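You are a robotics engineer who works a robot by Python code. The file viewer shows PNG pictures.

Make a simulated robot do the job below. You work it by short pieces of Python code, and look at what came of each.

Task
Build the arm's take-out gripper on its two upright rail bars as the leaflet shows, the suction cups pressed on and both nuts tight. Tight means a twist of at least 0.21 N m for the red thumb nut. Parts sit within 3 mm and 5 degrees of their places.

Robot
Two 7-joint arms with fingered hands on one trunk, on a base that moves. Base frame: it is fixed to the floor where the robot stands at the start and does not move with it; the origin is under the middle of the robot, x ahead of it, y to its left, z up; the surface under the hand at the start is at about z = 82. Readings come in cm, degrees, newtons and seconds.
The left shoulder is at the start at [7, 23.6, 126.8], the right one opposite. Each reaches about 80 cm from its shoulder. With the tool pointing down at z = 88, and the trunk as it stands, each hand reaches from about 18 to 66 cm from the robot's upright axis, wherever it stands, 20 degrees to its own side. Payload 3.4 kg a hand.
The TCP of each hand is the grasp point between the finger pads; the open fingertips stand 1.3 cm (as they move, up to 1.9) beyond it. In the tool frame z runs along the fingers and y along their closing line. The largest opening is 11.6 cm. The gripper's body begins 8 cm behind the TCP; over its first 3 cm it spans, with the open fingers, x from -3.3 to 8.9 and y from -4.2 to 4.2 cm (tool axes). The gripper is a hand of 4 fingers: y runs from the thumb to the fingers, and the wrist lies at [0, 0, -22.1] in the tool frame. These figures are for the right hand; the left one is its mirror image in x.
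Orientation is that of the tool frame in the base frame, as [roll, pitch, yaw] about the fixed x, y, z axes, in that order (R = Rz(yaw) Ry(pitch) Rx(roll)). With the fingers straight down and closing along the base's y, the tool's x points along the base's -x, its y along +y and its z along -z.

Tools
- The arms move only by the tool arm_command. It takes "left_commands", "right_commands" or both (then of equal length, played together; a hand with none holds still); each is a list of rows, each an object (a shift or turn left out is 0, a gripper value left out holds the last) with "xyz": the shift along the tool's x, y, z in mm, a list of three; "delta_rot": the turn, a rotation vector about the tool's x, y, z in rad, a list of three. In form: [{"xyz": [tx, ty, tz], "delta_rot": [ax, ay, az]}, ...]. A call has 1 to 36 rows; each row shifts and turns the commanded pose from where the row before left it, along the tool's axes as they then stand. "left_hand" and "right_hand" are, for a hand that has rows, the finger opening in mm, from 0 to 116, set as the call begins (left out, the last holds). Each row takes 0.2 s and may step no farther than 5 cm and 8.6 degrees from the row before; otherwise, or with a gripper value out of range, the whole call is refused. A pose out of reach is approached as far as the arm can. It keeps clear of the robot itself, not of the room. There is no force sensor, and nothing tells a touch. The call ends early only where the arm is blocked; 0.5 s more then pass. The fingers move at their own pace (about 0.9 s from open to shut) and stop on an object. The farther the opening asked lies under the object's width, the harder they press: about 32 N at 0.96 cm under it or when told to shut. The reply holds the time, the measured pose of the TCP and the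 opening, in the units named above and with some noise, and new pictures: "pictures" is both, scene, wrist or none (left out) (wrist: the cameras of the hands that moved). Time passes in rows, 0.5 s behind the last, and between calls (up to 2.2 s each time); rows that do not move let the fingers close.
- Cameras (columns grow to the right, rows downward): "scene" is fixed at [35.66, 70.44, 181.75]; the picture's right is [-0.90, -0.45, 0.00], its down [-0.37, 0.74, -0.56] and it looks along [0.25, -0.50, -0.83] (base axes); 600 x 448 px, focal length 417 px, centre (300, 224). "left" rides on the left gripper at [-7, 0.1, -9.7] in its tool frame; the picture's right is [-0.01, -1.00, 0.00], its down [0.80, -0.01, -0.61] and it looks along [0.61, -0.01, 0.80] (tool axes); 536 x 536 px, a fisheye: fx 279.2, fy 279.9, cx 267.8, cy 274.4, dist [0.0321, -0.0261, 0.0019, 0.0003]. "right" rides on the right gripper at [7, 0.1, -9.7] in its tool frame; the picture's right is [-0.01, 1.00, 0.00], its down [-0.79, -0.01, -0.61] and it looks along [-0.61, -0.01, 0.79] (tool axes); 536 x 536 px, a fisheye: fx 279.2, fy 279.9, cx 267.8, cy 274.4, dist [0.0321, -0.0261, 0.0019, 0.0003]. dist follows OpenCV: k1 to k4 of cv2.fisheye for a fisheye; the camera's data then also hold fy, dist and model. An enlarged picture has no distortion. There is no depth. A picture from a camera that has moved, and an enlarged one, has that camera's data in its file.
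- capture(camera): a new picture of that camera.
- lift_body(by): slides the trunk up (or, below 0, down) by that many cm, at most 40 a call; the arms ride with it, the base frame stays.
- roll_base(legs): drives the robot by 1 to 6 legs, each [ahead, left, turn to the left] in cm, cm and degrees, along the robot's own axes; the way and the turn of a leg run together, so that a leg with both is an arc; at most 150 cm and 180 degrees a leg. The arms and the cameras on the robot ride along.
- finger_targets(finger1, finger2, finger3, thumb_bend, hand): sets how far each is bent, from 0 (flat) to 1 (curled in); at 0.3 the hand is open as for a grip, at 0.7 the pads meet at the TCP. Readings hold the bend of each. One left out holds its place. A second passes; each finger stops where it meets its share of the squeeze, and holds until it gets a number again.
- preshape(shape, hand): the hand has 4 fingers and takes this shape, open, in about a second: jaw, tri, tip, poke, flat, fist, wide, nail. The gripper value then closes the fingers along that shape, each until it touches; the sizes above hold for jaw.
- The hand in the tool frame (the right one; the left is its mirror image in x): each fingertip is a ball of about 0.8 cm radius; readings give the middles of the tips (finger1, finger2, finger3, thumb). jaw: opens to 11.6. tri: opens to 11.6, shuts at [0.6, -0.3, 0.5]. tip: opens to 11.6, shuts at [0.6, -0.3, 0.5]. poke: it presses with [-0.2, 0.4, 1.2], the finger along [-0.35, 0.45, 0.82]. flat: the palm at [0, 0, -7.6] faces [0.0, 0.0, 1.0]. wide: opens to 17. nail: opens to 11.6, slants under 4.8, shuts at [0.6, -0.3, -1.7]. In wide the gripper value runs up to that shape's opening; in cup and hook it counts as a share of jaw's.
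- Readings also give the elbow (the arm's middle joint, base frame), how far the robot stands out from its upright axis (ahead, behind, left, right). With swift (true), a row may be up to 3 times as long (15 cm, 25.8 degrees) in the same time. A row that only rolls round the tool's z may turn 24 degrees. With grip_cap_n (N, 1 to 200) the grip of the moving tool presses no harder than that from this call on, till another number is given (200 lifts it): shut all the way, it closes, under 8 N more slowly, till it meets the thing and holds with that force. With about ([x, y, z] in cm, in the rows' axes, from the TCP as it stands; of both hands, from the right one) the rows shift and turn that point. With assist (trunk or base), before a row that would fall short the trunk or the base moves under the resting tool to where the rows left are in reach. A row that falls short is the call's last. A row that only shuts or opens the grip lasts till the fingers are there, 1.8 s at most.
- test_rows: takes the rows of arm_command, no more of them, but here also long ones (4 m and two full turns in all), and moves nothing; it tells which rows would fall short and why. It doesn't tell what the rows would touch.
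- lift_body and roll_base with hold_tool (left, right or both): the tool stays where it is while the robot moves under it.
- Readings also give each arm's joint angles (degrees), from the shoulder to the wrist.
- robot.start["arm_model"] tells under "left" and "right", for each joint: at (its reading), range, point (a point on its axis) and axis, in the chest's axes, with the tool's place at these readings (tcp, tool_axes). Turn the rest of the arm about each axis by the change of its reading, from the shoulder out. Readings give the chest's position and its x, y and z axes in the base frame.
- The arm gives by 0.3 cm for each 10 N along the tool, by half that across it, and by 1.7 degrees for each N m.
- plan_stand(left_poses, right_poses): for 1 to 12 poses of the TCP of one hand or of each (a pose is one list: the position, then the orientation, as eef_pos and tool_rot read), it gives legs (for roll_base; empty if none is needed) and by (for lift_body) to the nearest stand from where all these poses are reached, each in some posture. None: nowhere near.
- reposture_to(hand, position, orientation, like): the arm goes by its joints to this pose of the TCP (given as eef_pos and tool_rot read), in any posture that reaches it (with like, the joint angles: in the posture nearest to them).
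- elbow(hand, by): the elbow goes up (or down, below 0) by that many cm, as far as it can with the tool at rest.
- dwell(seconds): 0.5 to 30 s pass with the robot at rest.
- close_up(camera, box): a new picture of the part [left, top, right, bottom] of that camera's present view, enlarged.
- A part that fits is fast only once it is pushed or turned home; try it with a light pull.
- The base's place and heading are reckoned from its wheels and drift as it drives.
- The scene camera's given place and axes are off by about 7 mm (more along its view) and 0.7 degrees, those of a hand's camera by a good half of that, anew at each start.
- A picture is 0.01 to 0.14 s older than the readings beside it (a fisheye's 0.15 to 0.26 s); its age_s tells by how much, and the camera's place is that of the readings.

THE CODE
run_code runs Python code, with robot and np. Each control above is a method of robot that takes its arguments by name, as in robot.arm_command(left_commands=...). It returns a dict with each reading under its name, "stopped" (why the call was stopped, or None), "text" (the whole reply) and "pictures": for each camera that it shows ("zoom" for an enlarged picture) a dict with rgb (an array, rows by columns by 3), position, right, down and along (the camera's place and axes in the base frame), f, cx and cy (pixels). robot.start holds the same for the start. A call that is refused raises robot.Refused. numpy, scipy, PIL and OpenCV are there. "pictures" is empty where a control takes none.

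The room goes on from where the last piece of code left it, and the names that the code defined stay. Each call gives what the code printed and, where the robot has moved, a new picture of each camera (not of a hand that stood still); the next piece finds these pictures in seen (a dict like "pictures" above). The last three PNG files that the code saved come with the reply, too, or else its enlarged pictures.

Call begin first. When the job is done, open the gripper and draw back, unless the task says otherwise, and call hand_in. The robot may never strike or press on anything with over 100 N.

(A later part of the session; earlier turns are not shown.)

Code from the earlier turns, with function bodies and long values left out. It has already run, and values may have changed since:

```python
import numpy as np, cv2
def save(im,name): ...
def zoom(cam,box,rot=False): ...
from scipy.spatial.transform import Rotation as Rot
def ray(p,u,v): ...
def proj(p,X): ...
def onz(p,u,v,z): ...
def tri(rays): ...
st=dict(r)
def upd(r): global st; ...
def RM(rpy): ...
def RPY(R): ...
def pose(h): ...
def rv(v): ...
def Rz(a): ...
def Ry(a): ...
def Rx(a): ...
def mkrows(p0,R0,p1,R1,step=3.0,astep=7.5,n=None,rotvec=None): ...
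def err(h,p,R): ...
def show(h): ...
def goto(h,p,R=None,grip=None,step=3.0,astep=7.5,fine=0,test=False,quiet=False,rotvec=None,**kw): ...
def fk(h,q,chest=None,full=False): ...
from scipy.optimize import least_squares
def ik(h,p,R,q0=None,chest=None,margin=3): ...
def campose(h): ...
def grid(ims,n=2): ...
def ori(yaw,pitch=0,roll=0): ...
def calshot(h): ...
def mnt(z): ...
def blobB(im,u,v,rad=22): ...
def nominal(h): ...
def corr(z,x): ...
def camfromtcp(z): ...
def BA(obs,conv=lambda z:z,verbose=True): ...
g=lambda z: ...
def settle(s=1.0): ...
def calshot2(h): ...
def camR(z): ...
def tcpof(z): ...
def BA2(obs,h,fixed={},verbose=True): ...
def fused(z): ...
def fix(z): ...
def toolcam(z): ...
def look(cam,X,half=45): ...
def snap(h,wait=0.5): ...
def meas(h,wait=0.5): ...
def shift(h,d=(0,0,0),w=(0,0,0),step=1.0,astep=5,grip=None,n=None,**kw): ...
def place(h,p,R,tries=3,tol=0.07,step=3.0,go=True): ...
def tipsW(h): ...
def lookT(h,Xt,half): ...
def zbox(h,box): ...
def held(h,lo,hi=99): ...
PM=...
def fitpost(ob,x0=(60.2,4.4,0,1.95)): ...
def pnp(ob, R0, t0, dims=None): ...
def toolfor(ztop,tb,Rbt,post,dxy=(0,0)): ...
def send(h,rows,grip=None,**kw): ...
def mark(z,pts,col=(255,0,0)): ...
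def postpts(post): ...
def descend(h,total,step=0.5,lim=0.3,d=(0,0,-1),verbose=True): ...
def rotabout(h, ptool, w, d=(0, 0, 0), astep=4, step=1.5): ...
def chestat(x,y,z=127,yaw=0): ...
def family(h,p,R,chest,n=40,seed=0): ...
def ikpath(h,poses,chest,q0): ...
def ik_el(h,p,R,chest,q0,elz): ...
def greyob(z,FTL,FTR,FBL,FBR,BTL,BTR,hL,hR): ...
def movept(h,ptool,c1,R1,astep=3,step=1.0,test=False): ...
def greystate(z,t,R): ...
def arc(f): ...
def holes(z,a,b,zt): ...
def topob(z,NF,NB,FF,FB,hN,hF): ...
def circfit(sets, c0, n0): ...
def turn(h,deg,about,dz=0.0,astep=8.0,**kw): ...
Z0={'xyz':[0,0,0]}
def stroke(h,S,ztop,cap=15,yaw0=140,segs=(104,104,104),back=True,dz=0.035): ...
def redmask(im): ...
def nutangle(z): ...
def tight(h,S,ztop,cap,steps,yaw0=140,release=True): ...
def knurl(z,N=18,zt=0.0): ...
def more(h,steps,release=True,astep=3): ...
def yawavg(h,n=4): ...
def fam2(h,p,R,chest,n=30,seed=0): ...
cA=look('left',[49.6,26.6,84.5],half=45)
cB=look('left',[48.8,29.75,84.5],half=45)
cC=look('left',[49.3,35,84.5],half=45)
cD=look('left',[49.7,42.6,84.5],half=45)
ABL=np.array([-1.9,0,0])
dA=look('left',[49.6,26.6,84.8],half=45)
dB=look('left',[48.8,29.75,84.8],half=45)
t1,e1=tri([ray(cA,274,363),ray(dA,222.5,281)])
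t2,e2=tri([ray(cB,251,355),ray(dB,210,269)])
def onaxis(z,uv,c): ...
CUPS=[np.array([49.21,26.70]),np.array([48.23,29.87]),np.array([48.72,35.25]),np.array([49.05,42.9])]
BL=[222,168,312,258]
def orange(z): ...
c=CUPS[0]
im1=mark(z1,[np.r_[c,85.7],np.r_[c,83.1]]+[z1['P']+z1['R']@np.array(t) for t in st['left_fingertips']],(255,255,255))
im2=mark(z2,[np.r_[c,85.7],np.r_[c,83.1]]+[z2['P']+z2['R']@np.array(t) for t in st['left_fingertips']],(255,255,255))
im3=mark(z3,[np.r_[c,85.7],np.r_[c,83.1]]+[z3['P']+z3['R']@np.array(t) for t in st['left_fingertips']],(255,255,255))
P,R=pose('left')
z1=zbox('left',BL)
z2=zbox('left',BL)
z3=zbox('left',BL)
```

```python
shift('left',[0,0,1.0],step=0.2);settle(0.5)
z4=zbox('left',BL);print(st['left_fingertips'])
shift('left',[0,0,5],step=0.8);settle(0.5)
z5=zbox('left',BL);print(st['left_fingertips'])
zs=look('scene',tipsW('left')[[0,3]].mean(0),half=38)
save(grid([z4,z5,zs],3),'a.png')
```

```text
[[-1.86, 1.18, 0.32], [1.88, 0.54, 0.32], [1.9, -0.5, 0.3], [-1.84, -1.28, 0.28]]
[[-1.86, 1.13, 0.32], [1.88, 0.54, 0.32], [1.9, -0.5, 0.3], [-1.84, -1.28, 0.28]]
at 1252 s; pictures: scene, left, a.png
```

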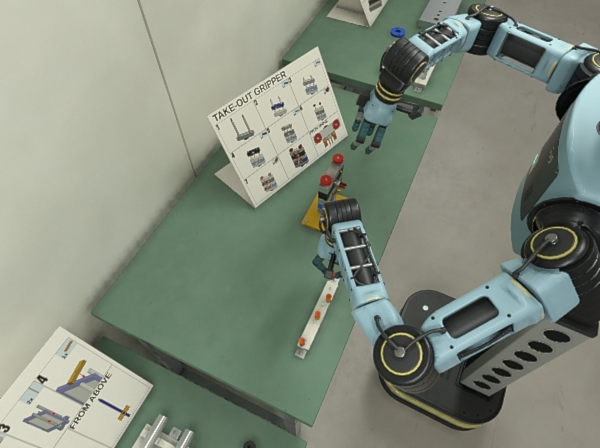

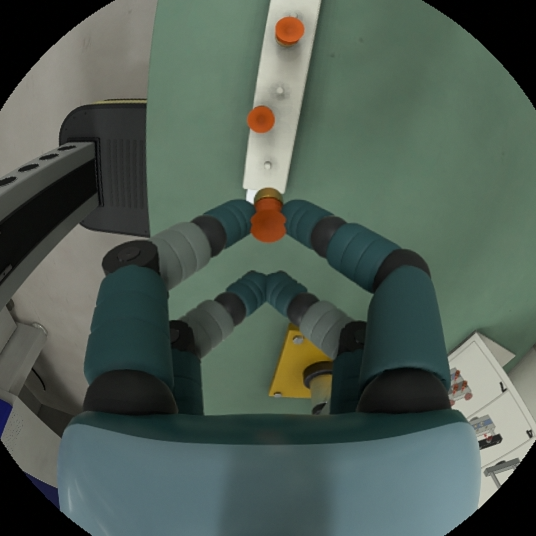

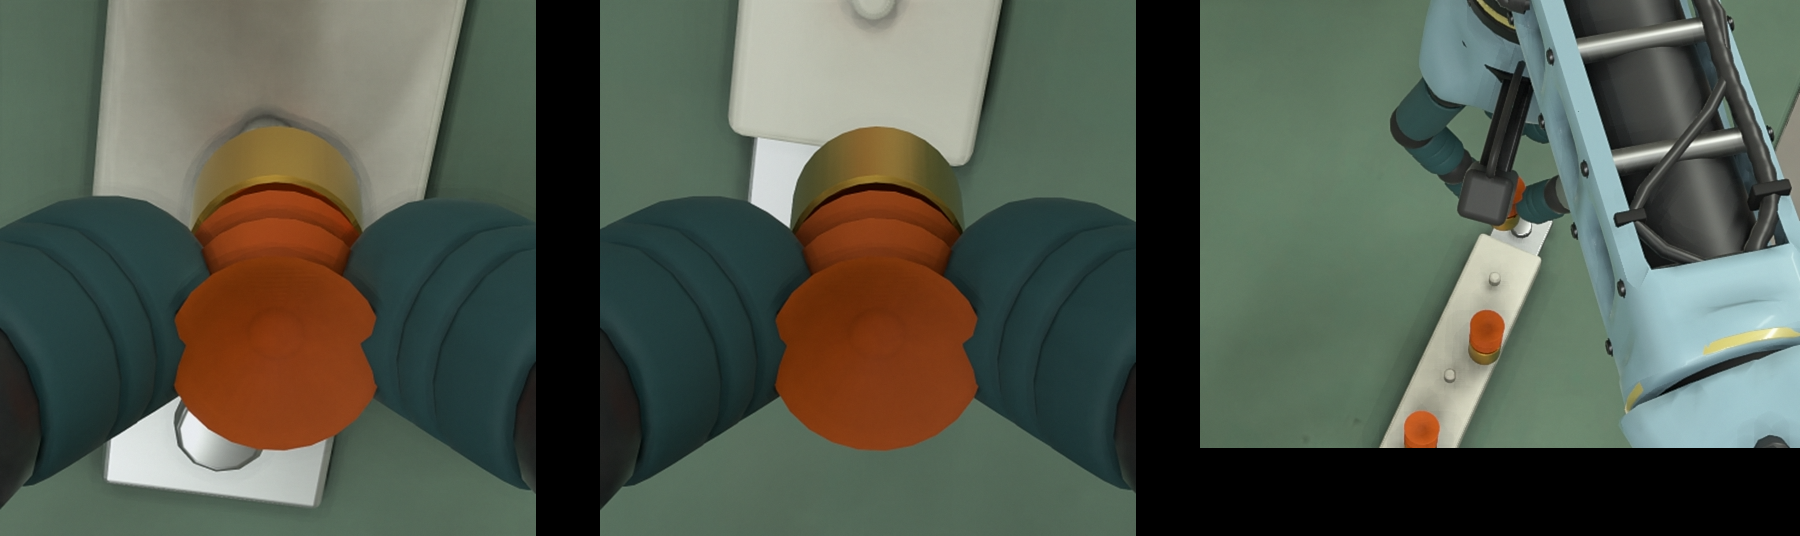

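```python
goto('left',[50,23,99],ori(100),step=1.5)
print(np.round(ori(2,90,-90),2))
goto('left',[52,14,98],ori(2,90,-110),test=True,astep=5)
for roll in (-135,-90,-45,45,90,135,180):
    R=ori(2,90,roll);print(roll,'camera dir',np.round(-R[:,0],2),ik('left',np.array([55,4.5,96]),R,q0=[25,22,-82,99,-62,-80,{-135:-35,-90:-80,-45:-125,45:145,90:100,135:55,180:10}[roll]]))
```

```text
goto left err [-0.08 -0.05 -0.09] [-0.295 -0.052  0.1  ] q [57.7, 50.4, -62.4, 111.6, 71.6, -98.8, -115.4] w 1.0
[[ 0.03 -0.    1.  ]
 [-1.    0.    0.03]
 [-0.   -1.   -0.  ]]
every row is in reach
left fingertips at the last pose, as now bent (base frame): [[52.3, 15.5, 96.3], [52.3, 12.1, 98.2], [52.3, 12.5, 99.1], [52.2, 16.3, 98.6]]
-135 camera dir [-0.02  0.71 -0.71] (array([ 26.008,  18.365, -82.994,  95.347, -63.194, -79.813, -36.416]), np.float64(0.00011120998003096237))
-90 camera dir [-0.03  1.    0.  ] (array([ 26.006,  18.364, -82.995,  95.339, -63.197, -79.811, -81.408]), np.float64(0.00011140650641346361))
-45 camera dir [-0.02  0.71  0.71] (array([  26.005,   18.371,  -82.996,   95.34 ,  -63.199,  -79.809, -126.402]), np.float64(0.00011133409543860639))
45 camera dir [ 0.02 -0.71  0.71] (array([ 26.005,  18.387, -82.993,  95.361, -63.195, -79.809, 143.592]), np.float64(0.00011068388544053807))
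90 camera dir [ 0.03 -1.    0.  ] (array([ 26.007,  18.388, -82.991,  95.37 , -63.192, -79.811,  98.584]), np.float64(0.00011048766101329576))
135 camera dir [ 0.02 -0.71 -0.71] (array([ 26.008,  18.382, -82.991,  95.369, -63.19 , -79.813,  53.578]), np.float64(0.00011056077125743389))
180 camera dir [-0. -0. -1.] (array([ 26.009,  18.372, -82.992,  95.36 , -63.191, -79.813,   8.578]), np.float64(0.00011085985962400742))
at 1254 s; pictures: scene, left
```

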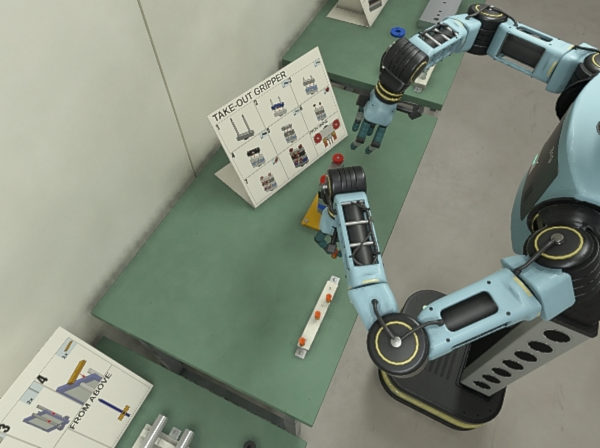

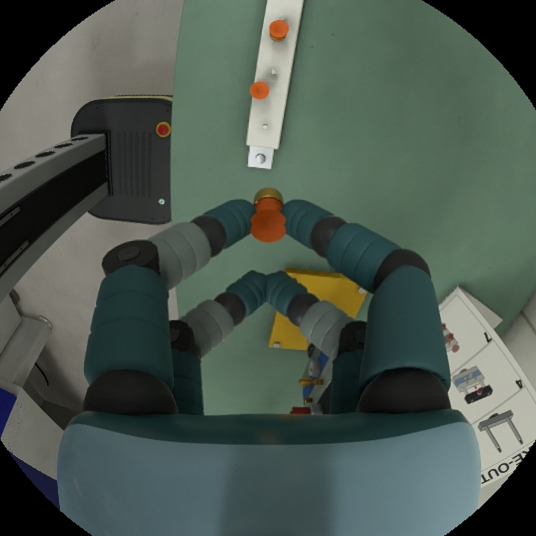

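```python
goto('left',[50,13,97.5],ori(2,90,-90),astep=4,step=1.5)
z1=zbox('left',BL);print(st['left_fingertips'])
goto('left',[49,4,96],ori(2,90,-90),astep=4,step=1.0)
goto('right',[63,0,108],ori(15,10),step=1.5,test=True)
settle(0.5)
a=look('right',tipsW('left')[[0,3]].mean(0),half=60)
save(grid([z1,a],2),'a.png')
```

```text
goto left err [ 0.05  0.   -0.08] [ 0.203 -0.093  0.3  ] q [37.7, 37.8, -101.8, 115.9, -58.1, -93.0, -74.4] w 1.0
[[-1.86, 1.13, 0.32], [1.88, 0.54, 0.32], [1.9, -0.5, 0.3], [-1.84, -1.28, 0.28]]
goto left err [-0.13  0.01  0.11] [-0.114  0.396  0.1  ] q [34.3, 18.4, -101.2, 101.1, -58.1, -96.8, -78.0] w 0.99
every row is in reach
right fingertips at the last pose, as now bent (base frame): [[60.6, 2.5, 107.2], [64.2, 3.5, 107.9], [65.7, -2.3, 108.0], [62.1, -3.3, 107.2]]
at 1262 s; pictures: scene, left, a.png
```

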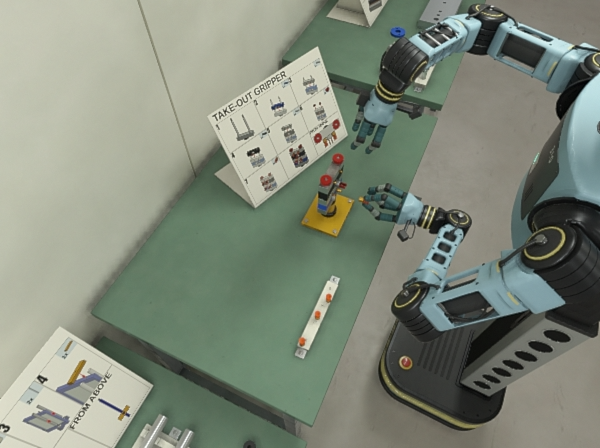

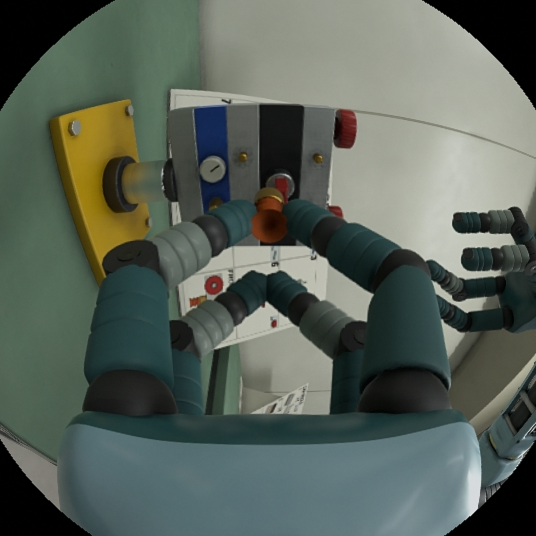

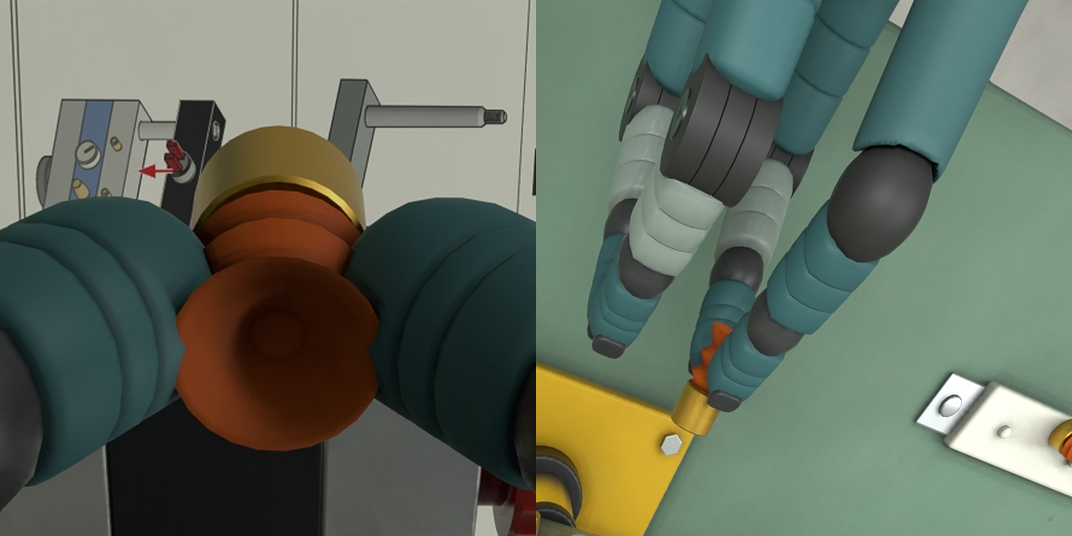

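```python
from scipy.ndimage import map_coordinates, gaussian_filter
def projN(p,X):
    X=np.asarray(X,float)-p['position'];c=np.c_[X@p['right'],X@p['down'],X@p['along']]
    return np.c_[p['cx']+p['f']*c[:,0]/c[:,2],p['cy']+p['f']*c[:,1]/c[:,2]]
def edgefit(views,x0,prior=None,search=(14,8,4,3),thr=2.0,draw=True):
    # views: list of (cam, fn(x)->list of Nx3 polylines)
    x=np.array(x0,float)
    imgs=[gaussian_filter(z['rgb'].astype(float),(0.8,0.8,0)) for z,fn in views]
    for S in search:
        obs=[]
        for (z,fn),im in zip(views,imgs):
            o=[]
            for c in fn(x):
                uv=projN(z,c);t=np.gradient(uv,axis=0);n=np.c_[t[:,1],-t[:,0]];n/=np.linalg.norm(n,axis=1)[:,None]
                s=np.arange(-S,S+.01,0.25);pp=uv[:,None]+s[None,:,None]*n[:,None]
                v=np.stack([map_coordinates(im[...,k],[pp[...,1]-.5,pp[...,0]-.5],order=1,mode='nearest') for k in range(3)],-1)
                g=np.linalg.norm(np.gradient(v,axis=1),axis=2)*4
                gw=g*np.exp(-0.5*(s/(S*1.0))**2)
                j=gw.argmax(1);w=(g[np.arange(len(j)),j]>thr)*1.0
                o.append((pp[np.arange(len(j)),j],n,w))
            obs.append(o)
        def f(x):
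            r=[]
            for (z,fn),o in zip(views,obs):
                for c,(q,n,w) in zip(fn(x),o): r.append(((projN(z,c)-q)*n).sum(1)*w)
            if prior is not None: r.append(prior(x))
            return np.concatenate(r)
        s_=least_squares(f,x,loss='soft_l1',f_scale=0.7);x=s_.x
    ims=[]
    for (z,fn) in views:
        im=z['rgb'].copy()
        for c in fn(x):
            for u,v in projN(z,c):
                if 0<=u<im.shape[1] and 0<=v<im.shape[0]: im[int(v),int(u)]=(255,255,255)
        ims.append(im)
    return x,float(np.median(np.abs(s_.fun))),ims
def arc(c,a,e,r,t0,t1,n=25):
    a=a/np.linalg.norm(a);e=e-(e@a)*a;e=e/np.linalg.norm(e);g=np.cross(a,e);t=np.radians(np.linspace(t0,t1,n))
    return c+r*(np.cos(t)[:,None]*e+np.sin(t)[:,None]*g)
def cupaxis(x): 
    a=np.array([np.tan(np.radians(x[3])),np.tan(np.radians(x[4])),1]);return a/np.linalg.norm(a)
RS,RLIP=0.70,0.73
def cupown(x):
    m=x[:3];a=cupaxis(x);e=np.array([-1.,0,0])
    return [arc(m,a,e,RS,-70,70),arc(m-2.6*a,a,e,RLIP,115,245),arc(m-2.6*a,a,e,RLIP,-55,55)]
def cuppose(z,x0=(-1.9,-0.05,2.4,0,0),z0=2.45,search=(14,8,4,3)):
    x,res,ims=edgefit([(toolcam(z),cupown)],x0,prior=lambda x:np.array([(x[2]-z0)/0.05]),search=search)
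    print('cup mouth in tool',np.round(x,3),'res %.2f'%res);return x,ims[0]
xs=[];ims=[]
for z in (z3,z5,z1):
    x,im=cuppose(z,(-1.85,-0.05,2.45,0,0));ims.append(im);xs.append(x)
print('from rack',z3['R'].T@(np.r_[CUPS[0],83.1]-z3['P']),np.degrees(z3['R'].T@[0,0,-1]))
upd(robot.arm_command(right_commands=[Z0]*5,right_hand=10))
ROB=Rx(30)@ori(0)
goto('right',[63,-3,108],ROB,step=1.5,astep=5)
print(tipsW('right'))
save(grid(ims,3),'a.png')
```

```text
cup mouth in tool [-1.917 -0.062  1.951  1.595 -0.809] res 1.26
cup mouth in tool [-1.838 -0.01   2.028  2.439  0.329] res 0.68
cup mouth in tool [-1.882 -0.023  1.923  2.753 -0.356] res 0.46
from rack [-1.782  0.082  2.535] [-0.076  0.009 57.296]
goto right err [0.01 0.15 0.16] [ 0.1 -0.1 -0. ] q [75.3, 28.5, -65.7, 73.3, 94.9, -82.2, -48.8] w 0.96
[[ 61.06   -1.756 107.987]
 [ 64.87   -1.915 108.097]
 [ 64.888  -4.118 106.692]
 [ 61.108  -4.014 106.758]]
at 1267 s; pictures: scene, right, a.png
```

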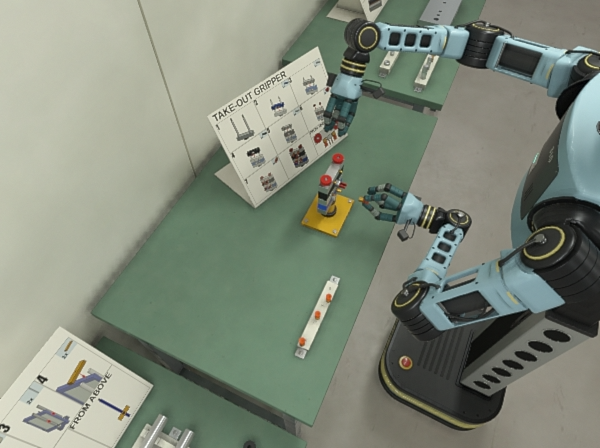

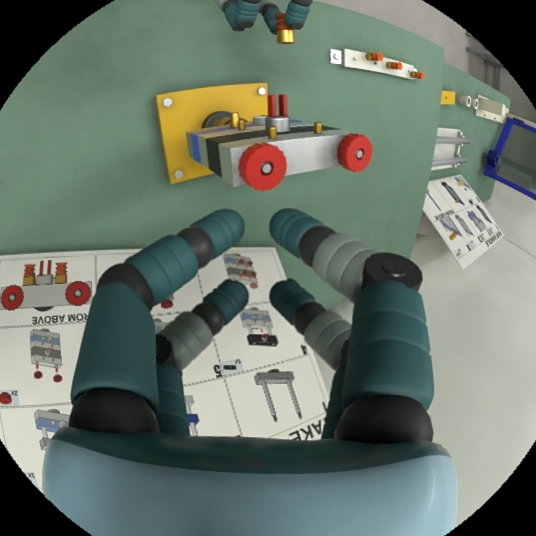

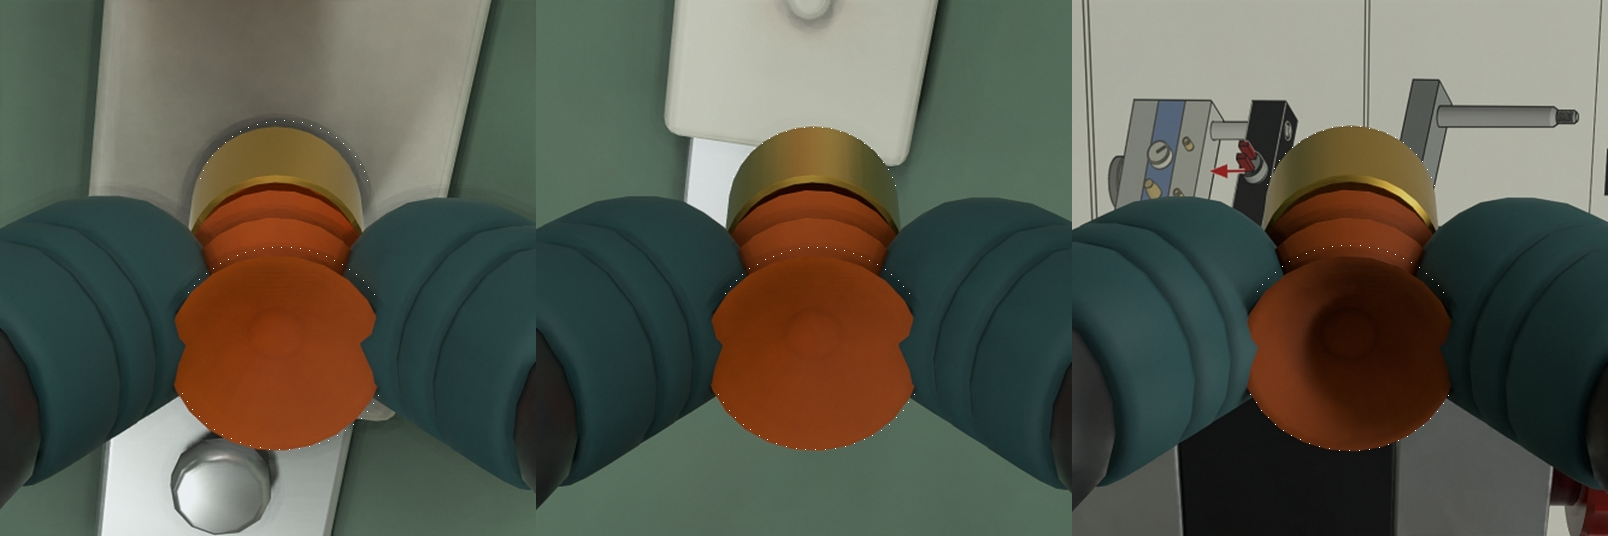

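```python
def cupown(x):
    m=x[:3];a=cupaxis(x);e=np.array([-1.,0,0])
    return [arc(m,a,e,RS,-70,70),arc(m-2.6*a,a,e,RLIP,115,245)]
for z in (z5,z1):
    x,im=cuppose(z,(-1.8,0,2.45,0,0),search=(8,4,3))
POST=np.array([59.55,4.65,0,2.1])
def pinW(Y,Z,out=0.0,post=None):
    post=POST if post is None else post
    return post[:3]+Rz(post[3])@np.array([-1.25-out,Y,Z])
CM=x[:3].copy()
R=ori(2.1,90,-45)
goto('left',pinW(-2,94.3,6.5)-R@CM,R,step=1.0,astep=4)
place('left',pinW(-2,94.3,4.5)-R@CM,R,step=0.7,tries=1,tol=0.1)
zo=zbox('left',BL);zw=zbox('left',[177,100,357,280])
pins=[pinW(Y,Z,o) for Y in (-2,2) for Z in (94.3,99.45) for o in (0,0.85)]
goto('right',[62.5,-3,105.5],ROB,step=1.0,astep=5);settle(0.5)
zr=look('right',pinW(-2,94.3,2.5),half=50)
save(grid([mark(zo,pins),mark(zw,pins),mark(zr,pins+[zo['P']+zo['R']@CM])],3),'a.png')
```

```text
cup mouth in tool [-1.718 -0.016  2.415 -0.635 -0.25 ] res 0.19
cup mouth in tool [-2.033  0.008  1.483  6.509  0.287] res 0.71
goto left err [ 0.099 -0.259  0.018] [ 0.003 -0.071 -0.171] q [38.5, 9.2, -106.9, 88.2, -50.9, -98.3, -115.9] w 0.99
place left err [ 0.02  -0.029  0.037] [-0.201 -0.052 -0.062] q [39.6, 8.9, -105.5, 85.8, -49.8, -95.6, -115.2]
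goto right err [-0.03  0.06 -0.09] [0.1 0.2 0. ] q [72.7, 29.1, -66.3, 74.8, 93.5, -79.9, -49.0] w 0.96
at 1274 s; pictures: scene, right, left, a.png
```

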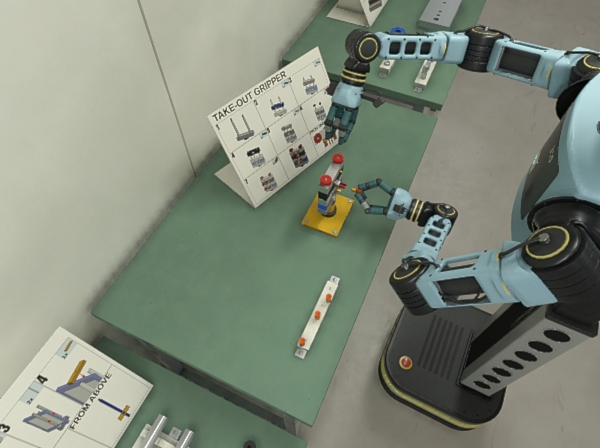

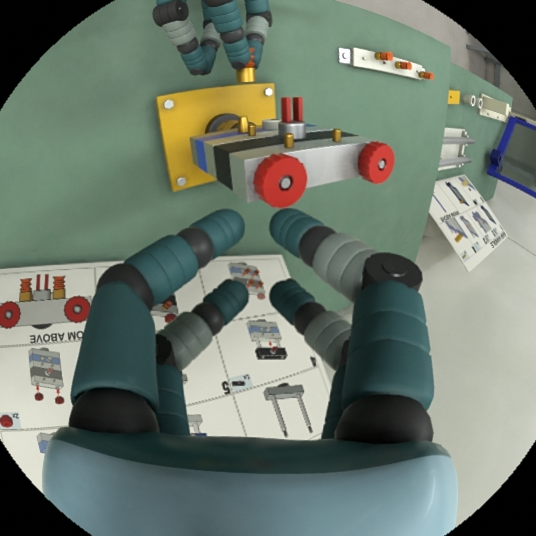

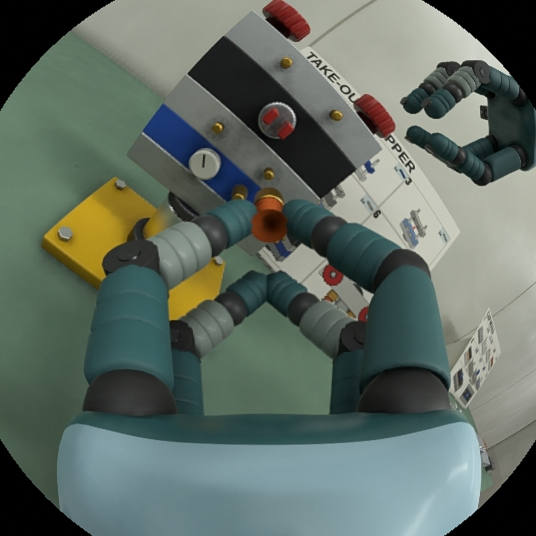

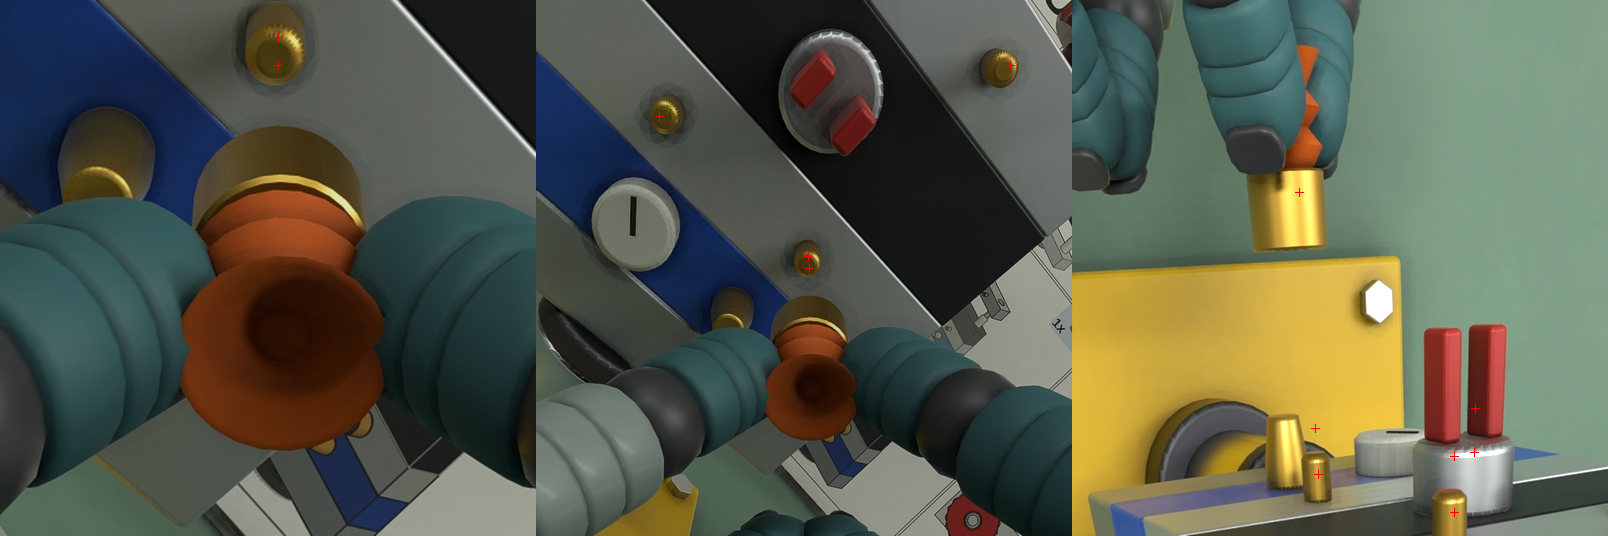

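```python
def cuppose(z,x0=(-1.75,0,2.42,0,0),z0=2.42,search=(8,4,3)):
    x,res,ims=edgefit([(toolcam(z),cupown)],x0,prior=lambda x:np.array([(x[2]-z0)/0.002]),search=search)
    print('cup mouth in tool',np.round(x,3),'res %.2f'%res);return x,ims[0]
x,im=cuppose(zo);CM=x[:3].copy()
r1=zbox('right',[245,125,405,215]);r2=zbox('right',[150,75,290,200])
l1=zbox('left',[200,40,360,200]);l2=zbox('left',[40,160,160,280])
POST=np.array([59.9,4.65,0,2.1])
pp=postpts(POST)
save(grid([mark(r1,pp),mark(r2,pp),im,mark(l1,pp),mark(l2,pp)],3),'a.png')
print([z['rgb'].shape for z in (r1,r2,l1,l2)])
```

```text
cup mouth in tool [-1.722 -0.026  2.42  -0.852  0.422] res 0.24
[(536, 536, 3), (536, 536, 3), (536, 536, 3), (536, 536, 3)]
at 1274 s; pictures: a.png
```

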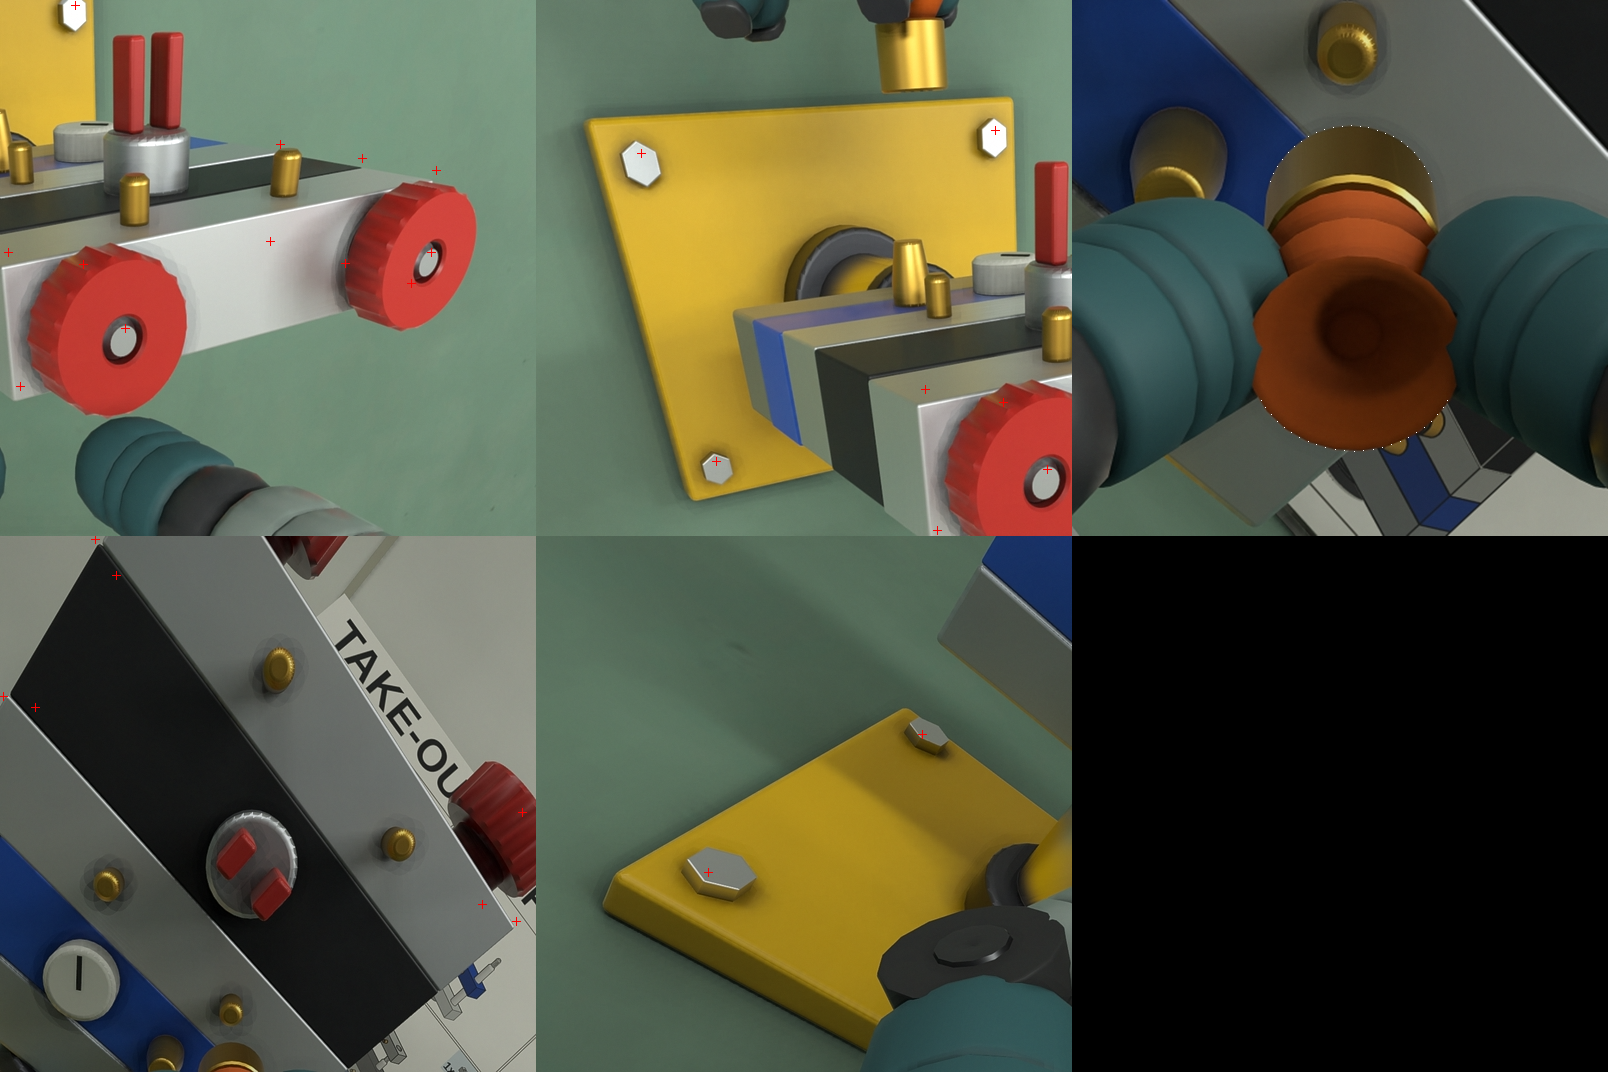

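```python
PM.update({'KRF':(-1.25,-5.5,98.3),'GRF':(-1.25,-5.5,95.3)})
O=np.array([0,0,95.])
obr=[(r1,'TR',(123,342)),(r1,'TL',(428,262)),(r1,'TRF',(3,267)),(r1,'TRB',(14,399)),(r1,'KLF',(360,168)),(r2,'C1',(105,163)),(r2,'C2',(457,137)),(r2,'C3',(181,468)),(r2,'TRF',(383,405)),(r2,'TR',(509,481))]
obl=[(l1,'KLF',(101,9)),(l1,'GLF',(10,159)),(l1,'TRF',(513,393)),(l1,'KRF',(440,456)),(l1,'GRF',(348,532)),(l2,'C2',(184,332)),(l2,'C4',(392,196))]
tr,Rr=pnp([(z,np.array(PM[k])-O,uv) for z,k,uv in obr],Rz(2.1),[60,4.6,95]);print(RPY(Rr))
tl,Rl=pnp([(z,np.array(PM[k])-O,uv) for z,k,uv in obl],Rz(2.1),[60,4.6,95]);print(RPY(Rl))
def inpost(z,uv,t,R):
    o,d=ray(z,*uv);return R.T@(o-t)+O,R.T@d
for nm,ul,zr_,ur in [('UL',(280,131),r1,(288,151)),('UR',(402,308),r1,(135,176)),('LR',(231,477),r2,(402,276))]:
    print(nm,tri([inpost(l1,ul,tl,Rl),inpost(zr_,ur,tr,Rr)]))
o,d=inpost(l1,(106,350),tl,Rl);print('LL',o+d*(-2.05-o[0])/d[0])
o,d=inpost(zo,(275,58),tl,Rl);print('LR',o+d*(-2.05-o[0])/d[0])
```

```text
pnp t [60.09   4.526 95.088] rot [ 0.158 -0.066  0.192] dims [] sd [0.009 0.018 0.029 0.06  0.06  0.084] res [-2.4 -0.6  0.2  0.7  1.2 -0.7  2.6 -0.4  0.2 -1.1 -1.1  0.   1.   0.1 -0.5  0.9  1.3 -0.8 -2.4  2.1]
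[ 0.155 -0.072  2.292]
pnp t [60.056  4.579 95.023] rot [ 0.295 -0.412  0.126] dims [] sd [0.022 0.008 0.009 0.056 0.147 0.177] res [ 1.3 -0.2  0.4  4.1  3.7 -4.3 -2.5 -0.2 -2.2  1.6 -1.5  0.1  0.1 -2. ]
[ 0.279 -0.423  2.225]
UL (array([-2.105,  1.99 , 99.424]), [0.006, 0.006])
UR (array([-2.112, -1.961, 99.424]), [0.004, 0.004])
LR (array([-2.163, -1.91 , 94.299]), [0.004, 0.004])
LL [-2.05   2.036 94.238]
LR [-2.05 -1.96 94.2 ]
at 1274 s; pictures: none, as the robot has not moved
```

```python
POST=np.array([60.07,4.55,0,2.25]);ZL,ZU=94.23,99.43;PL=0.85
def cupR(roll,x):
    a=cupaxis(x);w=np.cross(a,[0,0,1.]);return ori(POST[3],90,roll)@Rot.from_rotvec(w).as_matrix()
def drawc(z,curves,col=(255,255,255),im=None):
    im=z['rgb'].copy() if im is None else im
    for c in curves:
        for u,v in projN(z,c):
            if 0<=u<im.shape[1] and 0<=v<im.shape[0]: im[int(v),int(u)]=col
    return im
def cyl(c,a,r,L,z):
    # outline of a cylinder from c along a, as camera z sees it
    e=z['position']-c;e=e-(e@a)*a;g=np.cross(a,e/np.linalg.norm(e));t=np.linspace(0,L,14)[:,None]
    return [arc(c,a,e,r,-180,180,40),arc(c+a*L,a,e,r,-180,180,40),c+g*r+t*a,c-g*r+t*a]
def view2(Y,Z,half=45,x0=None):
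    global XC,CM
    zo=(settle(0.5),zbox('left',BL))[1]
    XC,im=cuppose(zo,XC if x0 is None else x0);CM=XC[:3].copy()
    m=zo['P']+zo['R']@CM;a=zo['R']@cupaxis(XC);ax=Rz(POST[3])[:,0]
    d=Rz(POST[3]).T@(m-pinW(Y,Z));print('mouth from pin foot (post axes)',np.round(d,3),'axis err deg',np.round(np.degrees(Rz(POST[3]).T@a)[1:],2))
    zr=look('right',pinW(Y,Z,1.3),half=half)
    i1=drawc(zo,cyl(pinW(Y,Z),-ax,0.28,PL-0.1,zo)[:2]+[arc(pinW(Y,Z,PL),ax,np.array([0,0,1.]),0.19,-180,180)],(255,0,0),im)
    i2=drawc(zr,cyl(pinW(Y,Z),-ax,0.28,PL,zr),(255,0,0));i2=drawc(zr,cyl(m,-a,RS,1.07,zr),(255,255,255),i2)
    save(cv2.resize(grid([i1,i2],2),None,fx=1.5,fy=1.5,interpolation=cv2.INTER_CUBIC),'a.png')
    return zo,zr
XC=x.copy();ROLL=-45;TY,TZ=-1.98,ZL
R=cupR(ROLL,XC)
place('left',pinW(TY,TZ,1.9)-R@CM,R,step=0.4,tries=2,tol=0.06)
zo,zr=view2(TY,TZ)
```

```text
place left err [-0.051  0.185  0.006] [0.232 0.214 0.082] q [41.3, 9.4, -104.3, 84.1, -48.7, -91.7, -113.9]
cup mouth in tool [-1.722 -0.026  2.42  -0.852  0.437] res 0.21
mouth from pin foot (post axes) [-1.859 -0.185  0.003] axis err deg [-0.07  0.2 ]
at 1279 s; pictures: scene, left, a.png
```

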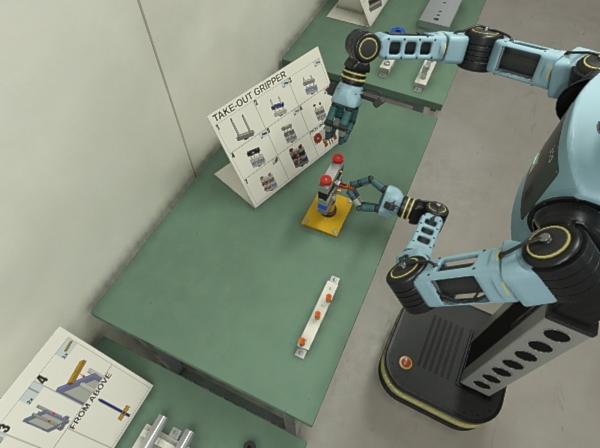

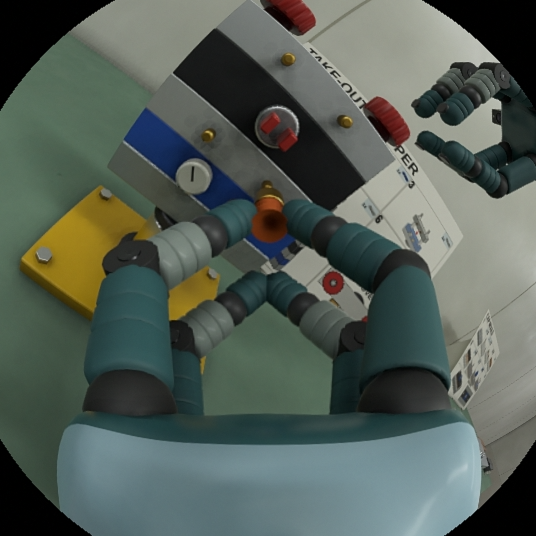

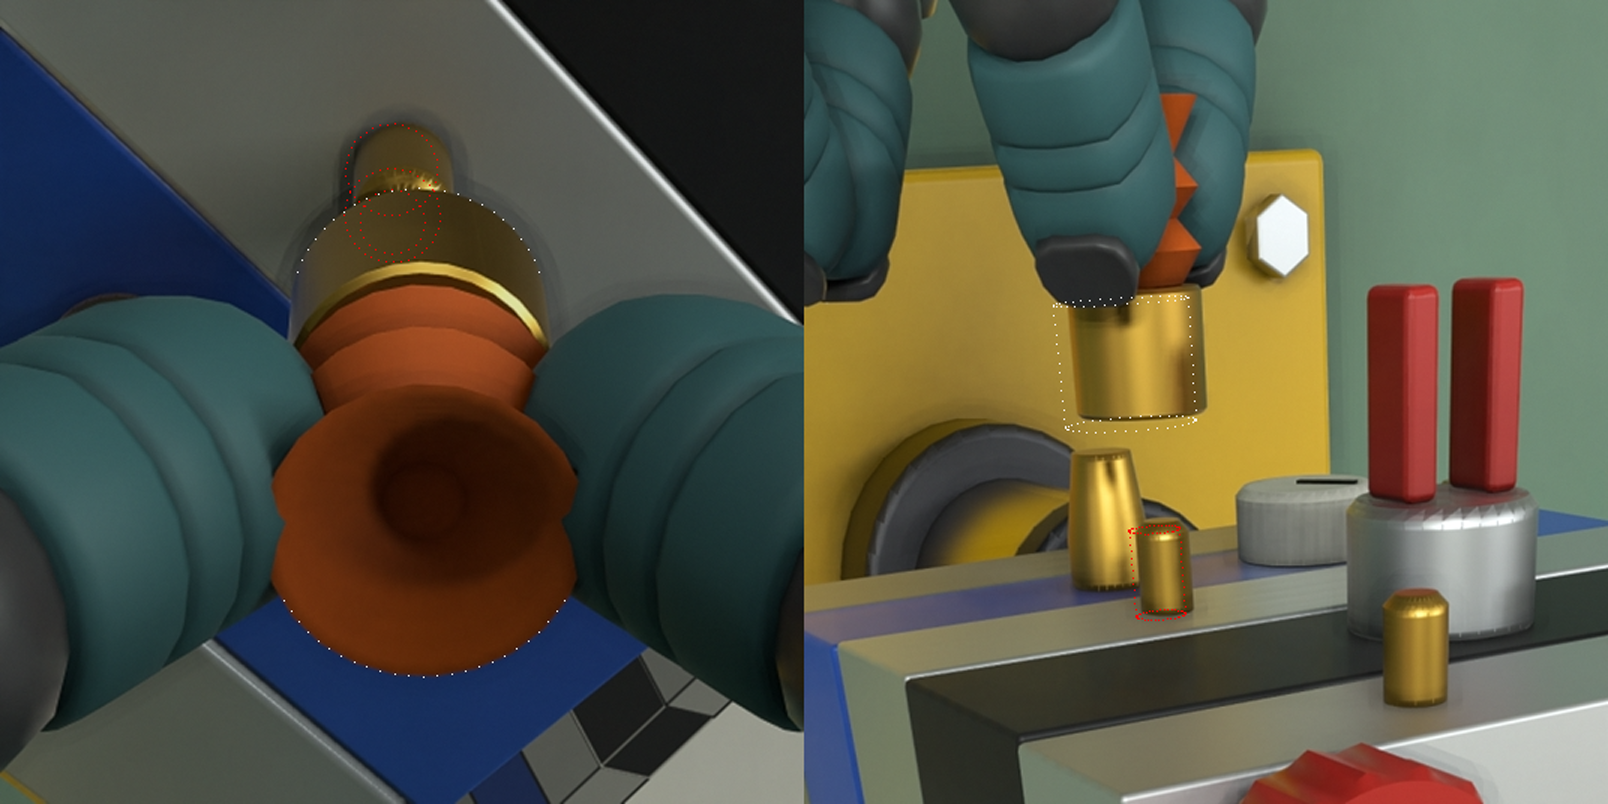

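```python
PL=0.9
def cyl_pin(Y,Z,z): return cyl(pinW(Y,Z),-Rz(POST[3])[:,0],0.30,PL,z)
def view2(Y,Z,half=45,x0=None,fit=True,wait=0.5):
    global XC,CM
    settle(wait);zo=zbox('left',BL)
    if fit: XC,im=cuppose(zo,XC if x0 is None else x0);CM=XC[:3].copy()
    else: im=drawc(toolcam(zo),cupown(XC))
    m=zo['P']+zo['R']@CM;a=zo['R']@cupaxis(XC);ax=Rz(POST[3])[:,0]
    d=Rz(POST[3]).T@(m-pinW(Y,Z));print('mouth from pin foot (post axes)',np.round(d,3),'axis err deg',np.round(np.degrees(Rz(POST[3]).T@a)[1:],2),st['left_fingertips'][0],st['left_fingertips'][3])
    zr=look('right',pinW(Y,Z,1.3),half=half)
    i1=drawc(zo,cyl(pinW(Y,Z),-ax,0.30,PL-0.1,zo)[:2]+[arc(pinW(Y,Z,PL),ax,np.array([0,0,1.]),0.2,-180,180)],(255,0,0),im)
    i2=drawc(zr,cyl_pin(Y,Z,zr),(255,0,0));i2=drawc(zr,cyl(m,-a,RS,1.07,zr),(255,255,255),i2)
    save(cv2.resize(grid([i1,i2],2),None,fx=1.5,fy=1.5,interpolation=cv2.INTER_CUBIC),'a.png')
    return zo,zr
def pshift(dx=0,dy=0,dz=0,step=0.2,**kw): return shift('left',Rz(POST[3])@np.array([dx,dy,dz]),step=step,**kw)
pshift(0.45,0.11,0.015)
zo,zr=view2(TY,TZ)
```

```text
cup mouth in tool [-1.721 -0.025  2.42  -0.836  0.471] res 0.25
mouth from pin foot (post axes) [-1.515  0.01   0.031] axis err deg [-0.04  0.16] [-1.91, 1.14, 0.27] [-1.92, -1.23, 0.49]
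at 1280 s; pictures: scene, left, a.png
```

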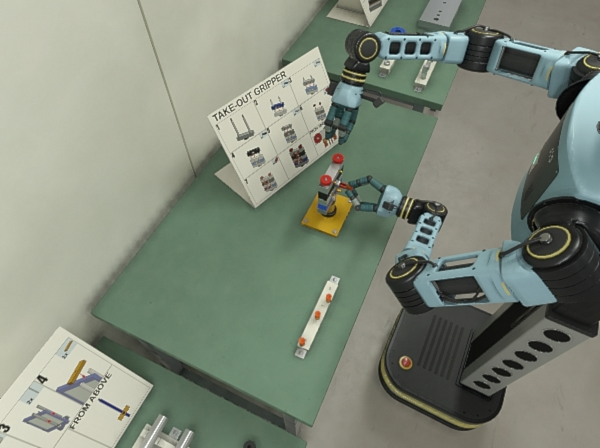

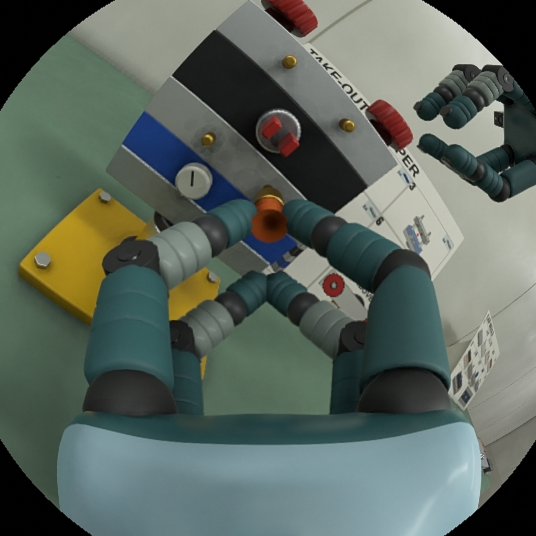

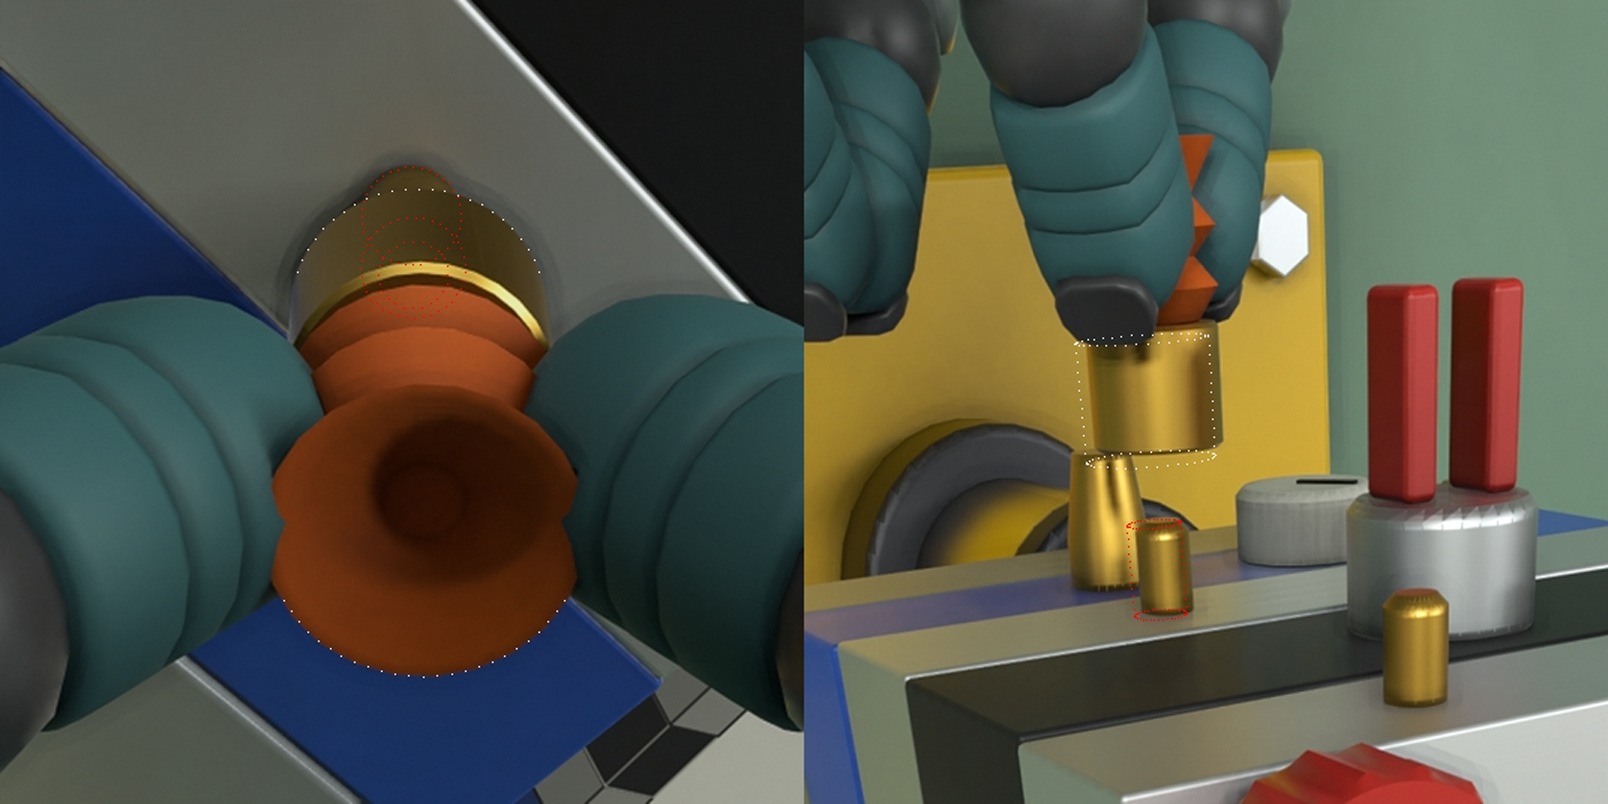

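```python
pshift(0.9,-0.02,-0.02,step=0.15)
zo,zr=view2(TY,TZ)
```

```text
cup mouth in tool [-1.711 -0.027  2.42  -0.623  0.503] res 0.23
mouth from pin foot (post axes) [-0.563  0.087  0.   ] axis err deg [-0.23 -0.01] [-1.91, 1.14, 0.27] [-1.92, -1.23, 0.49]
at 1283 s; pictures: scene, left, a.png
```

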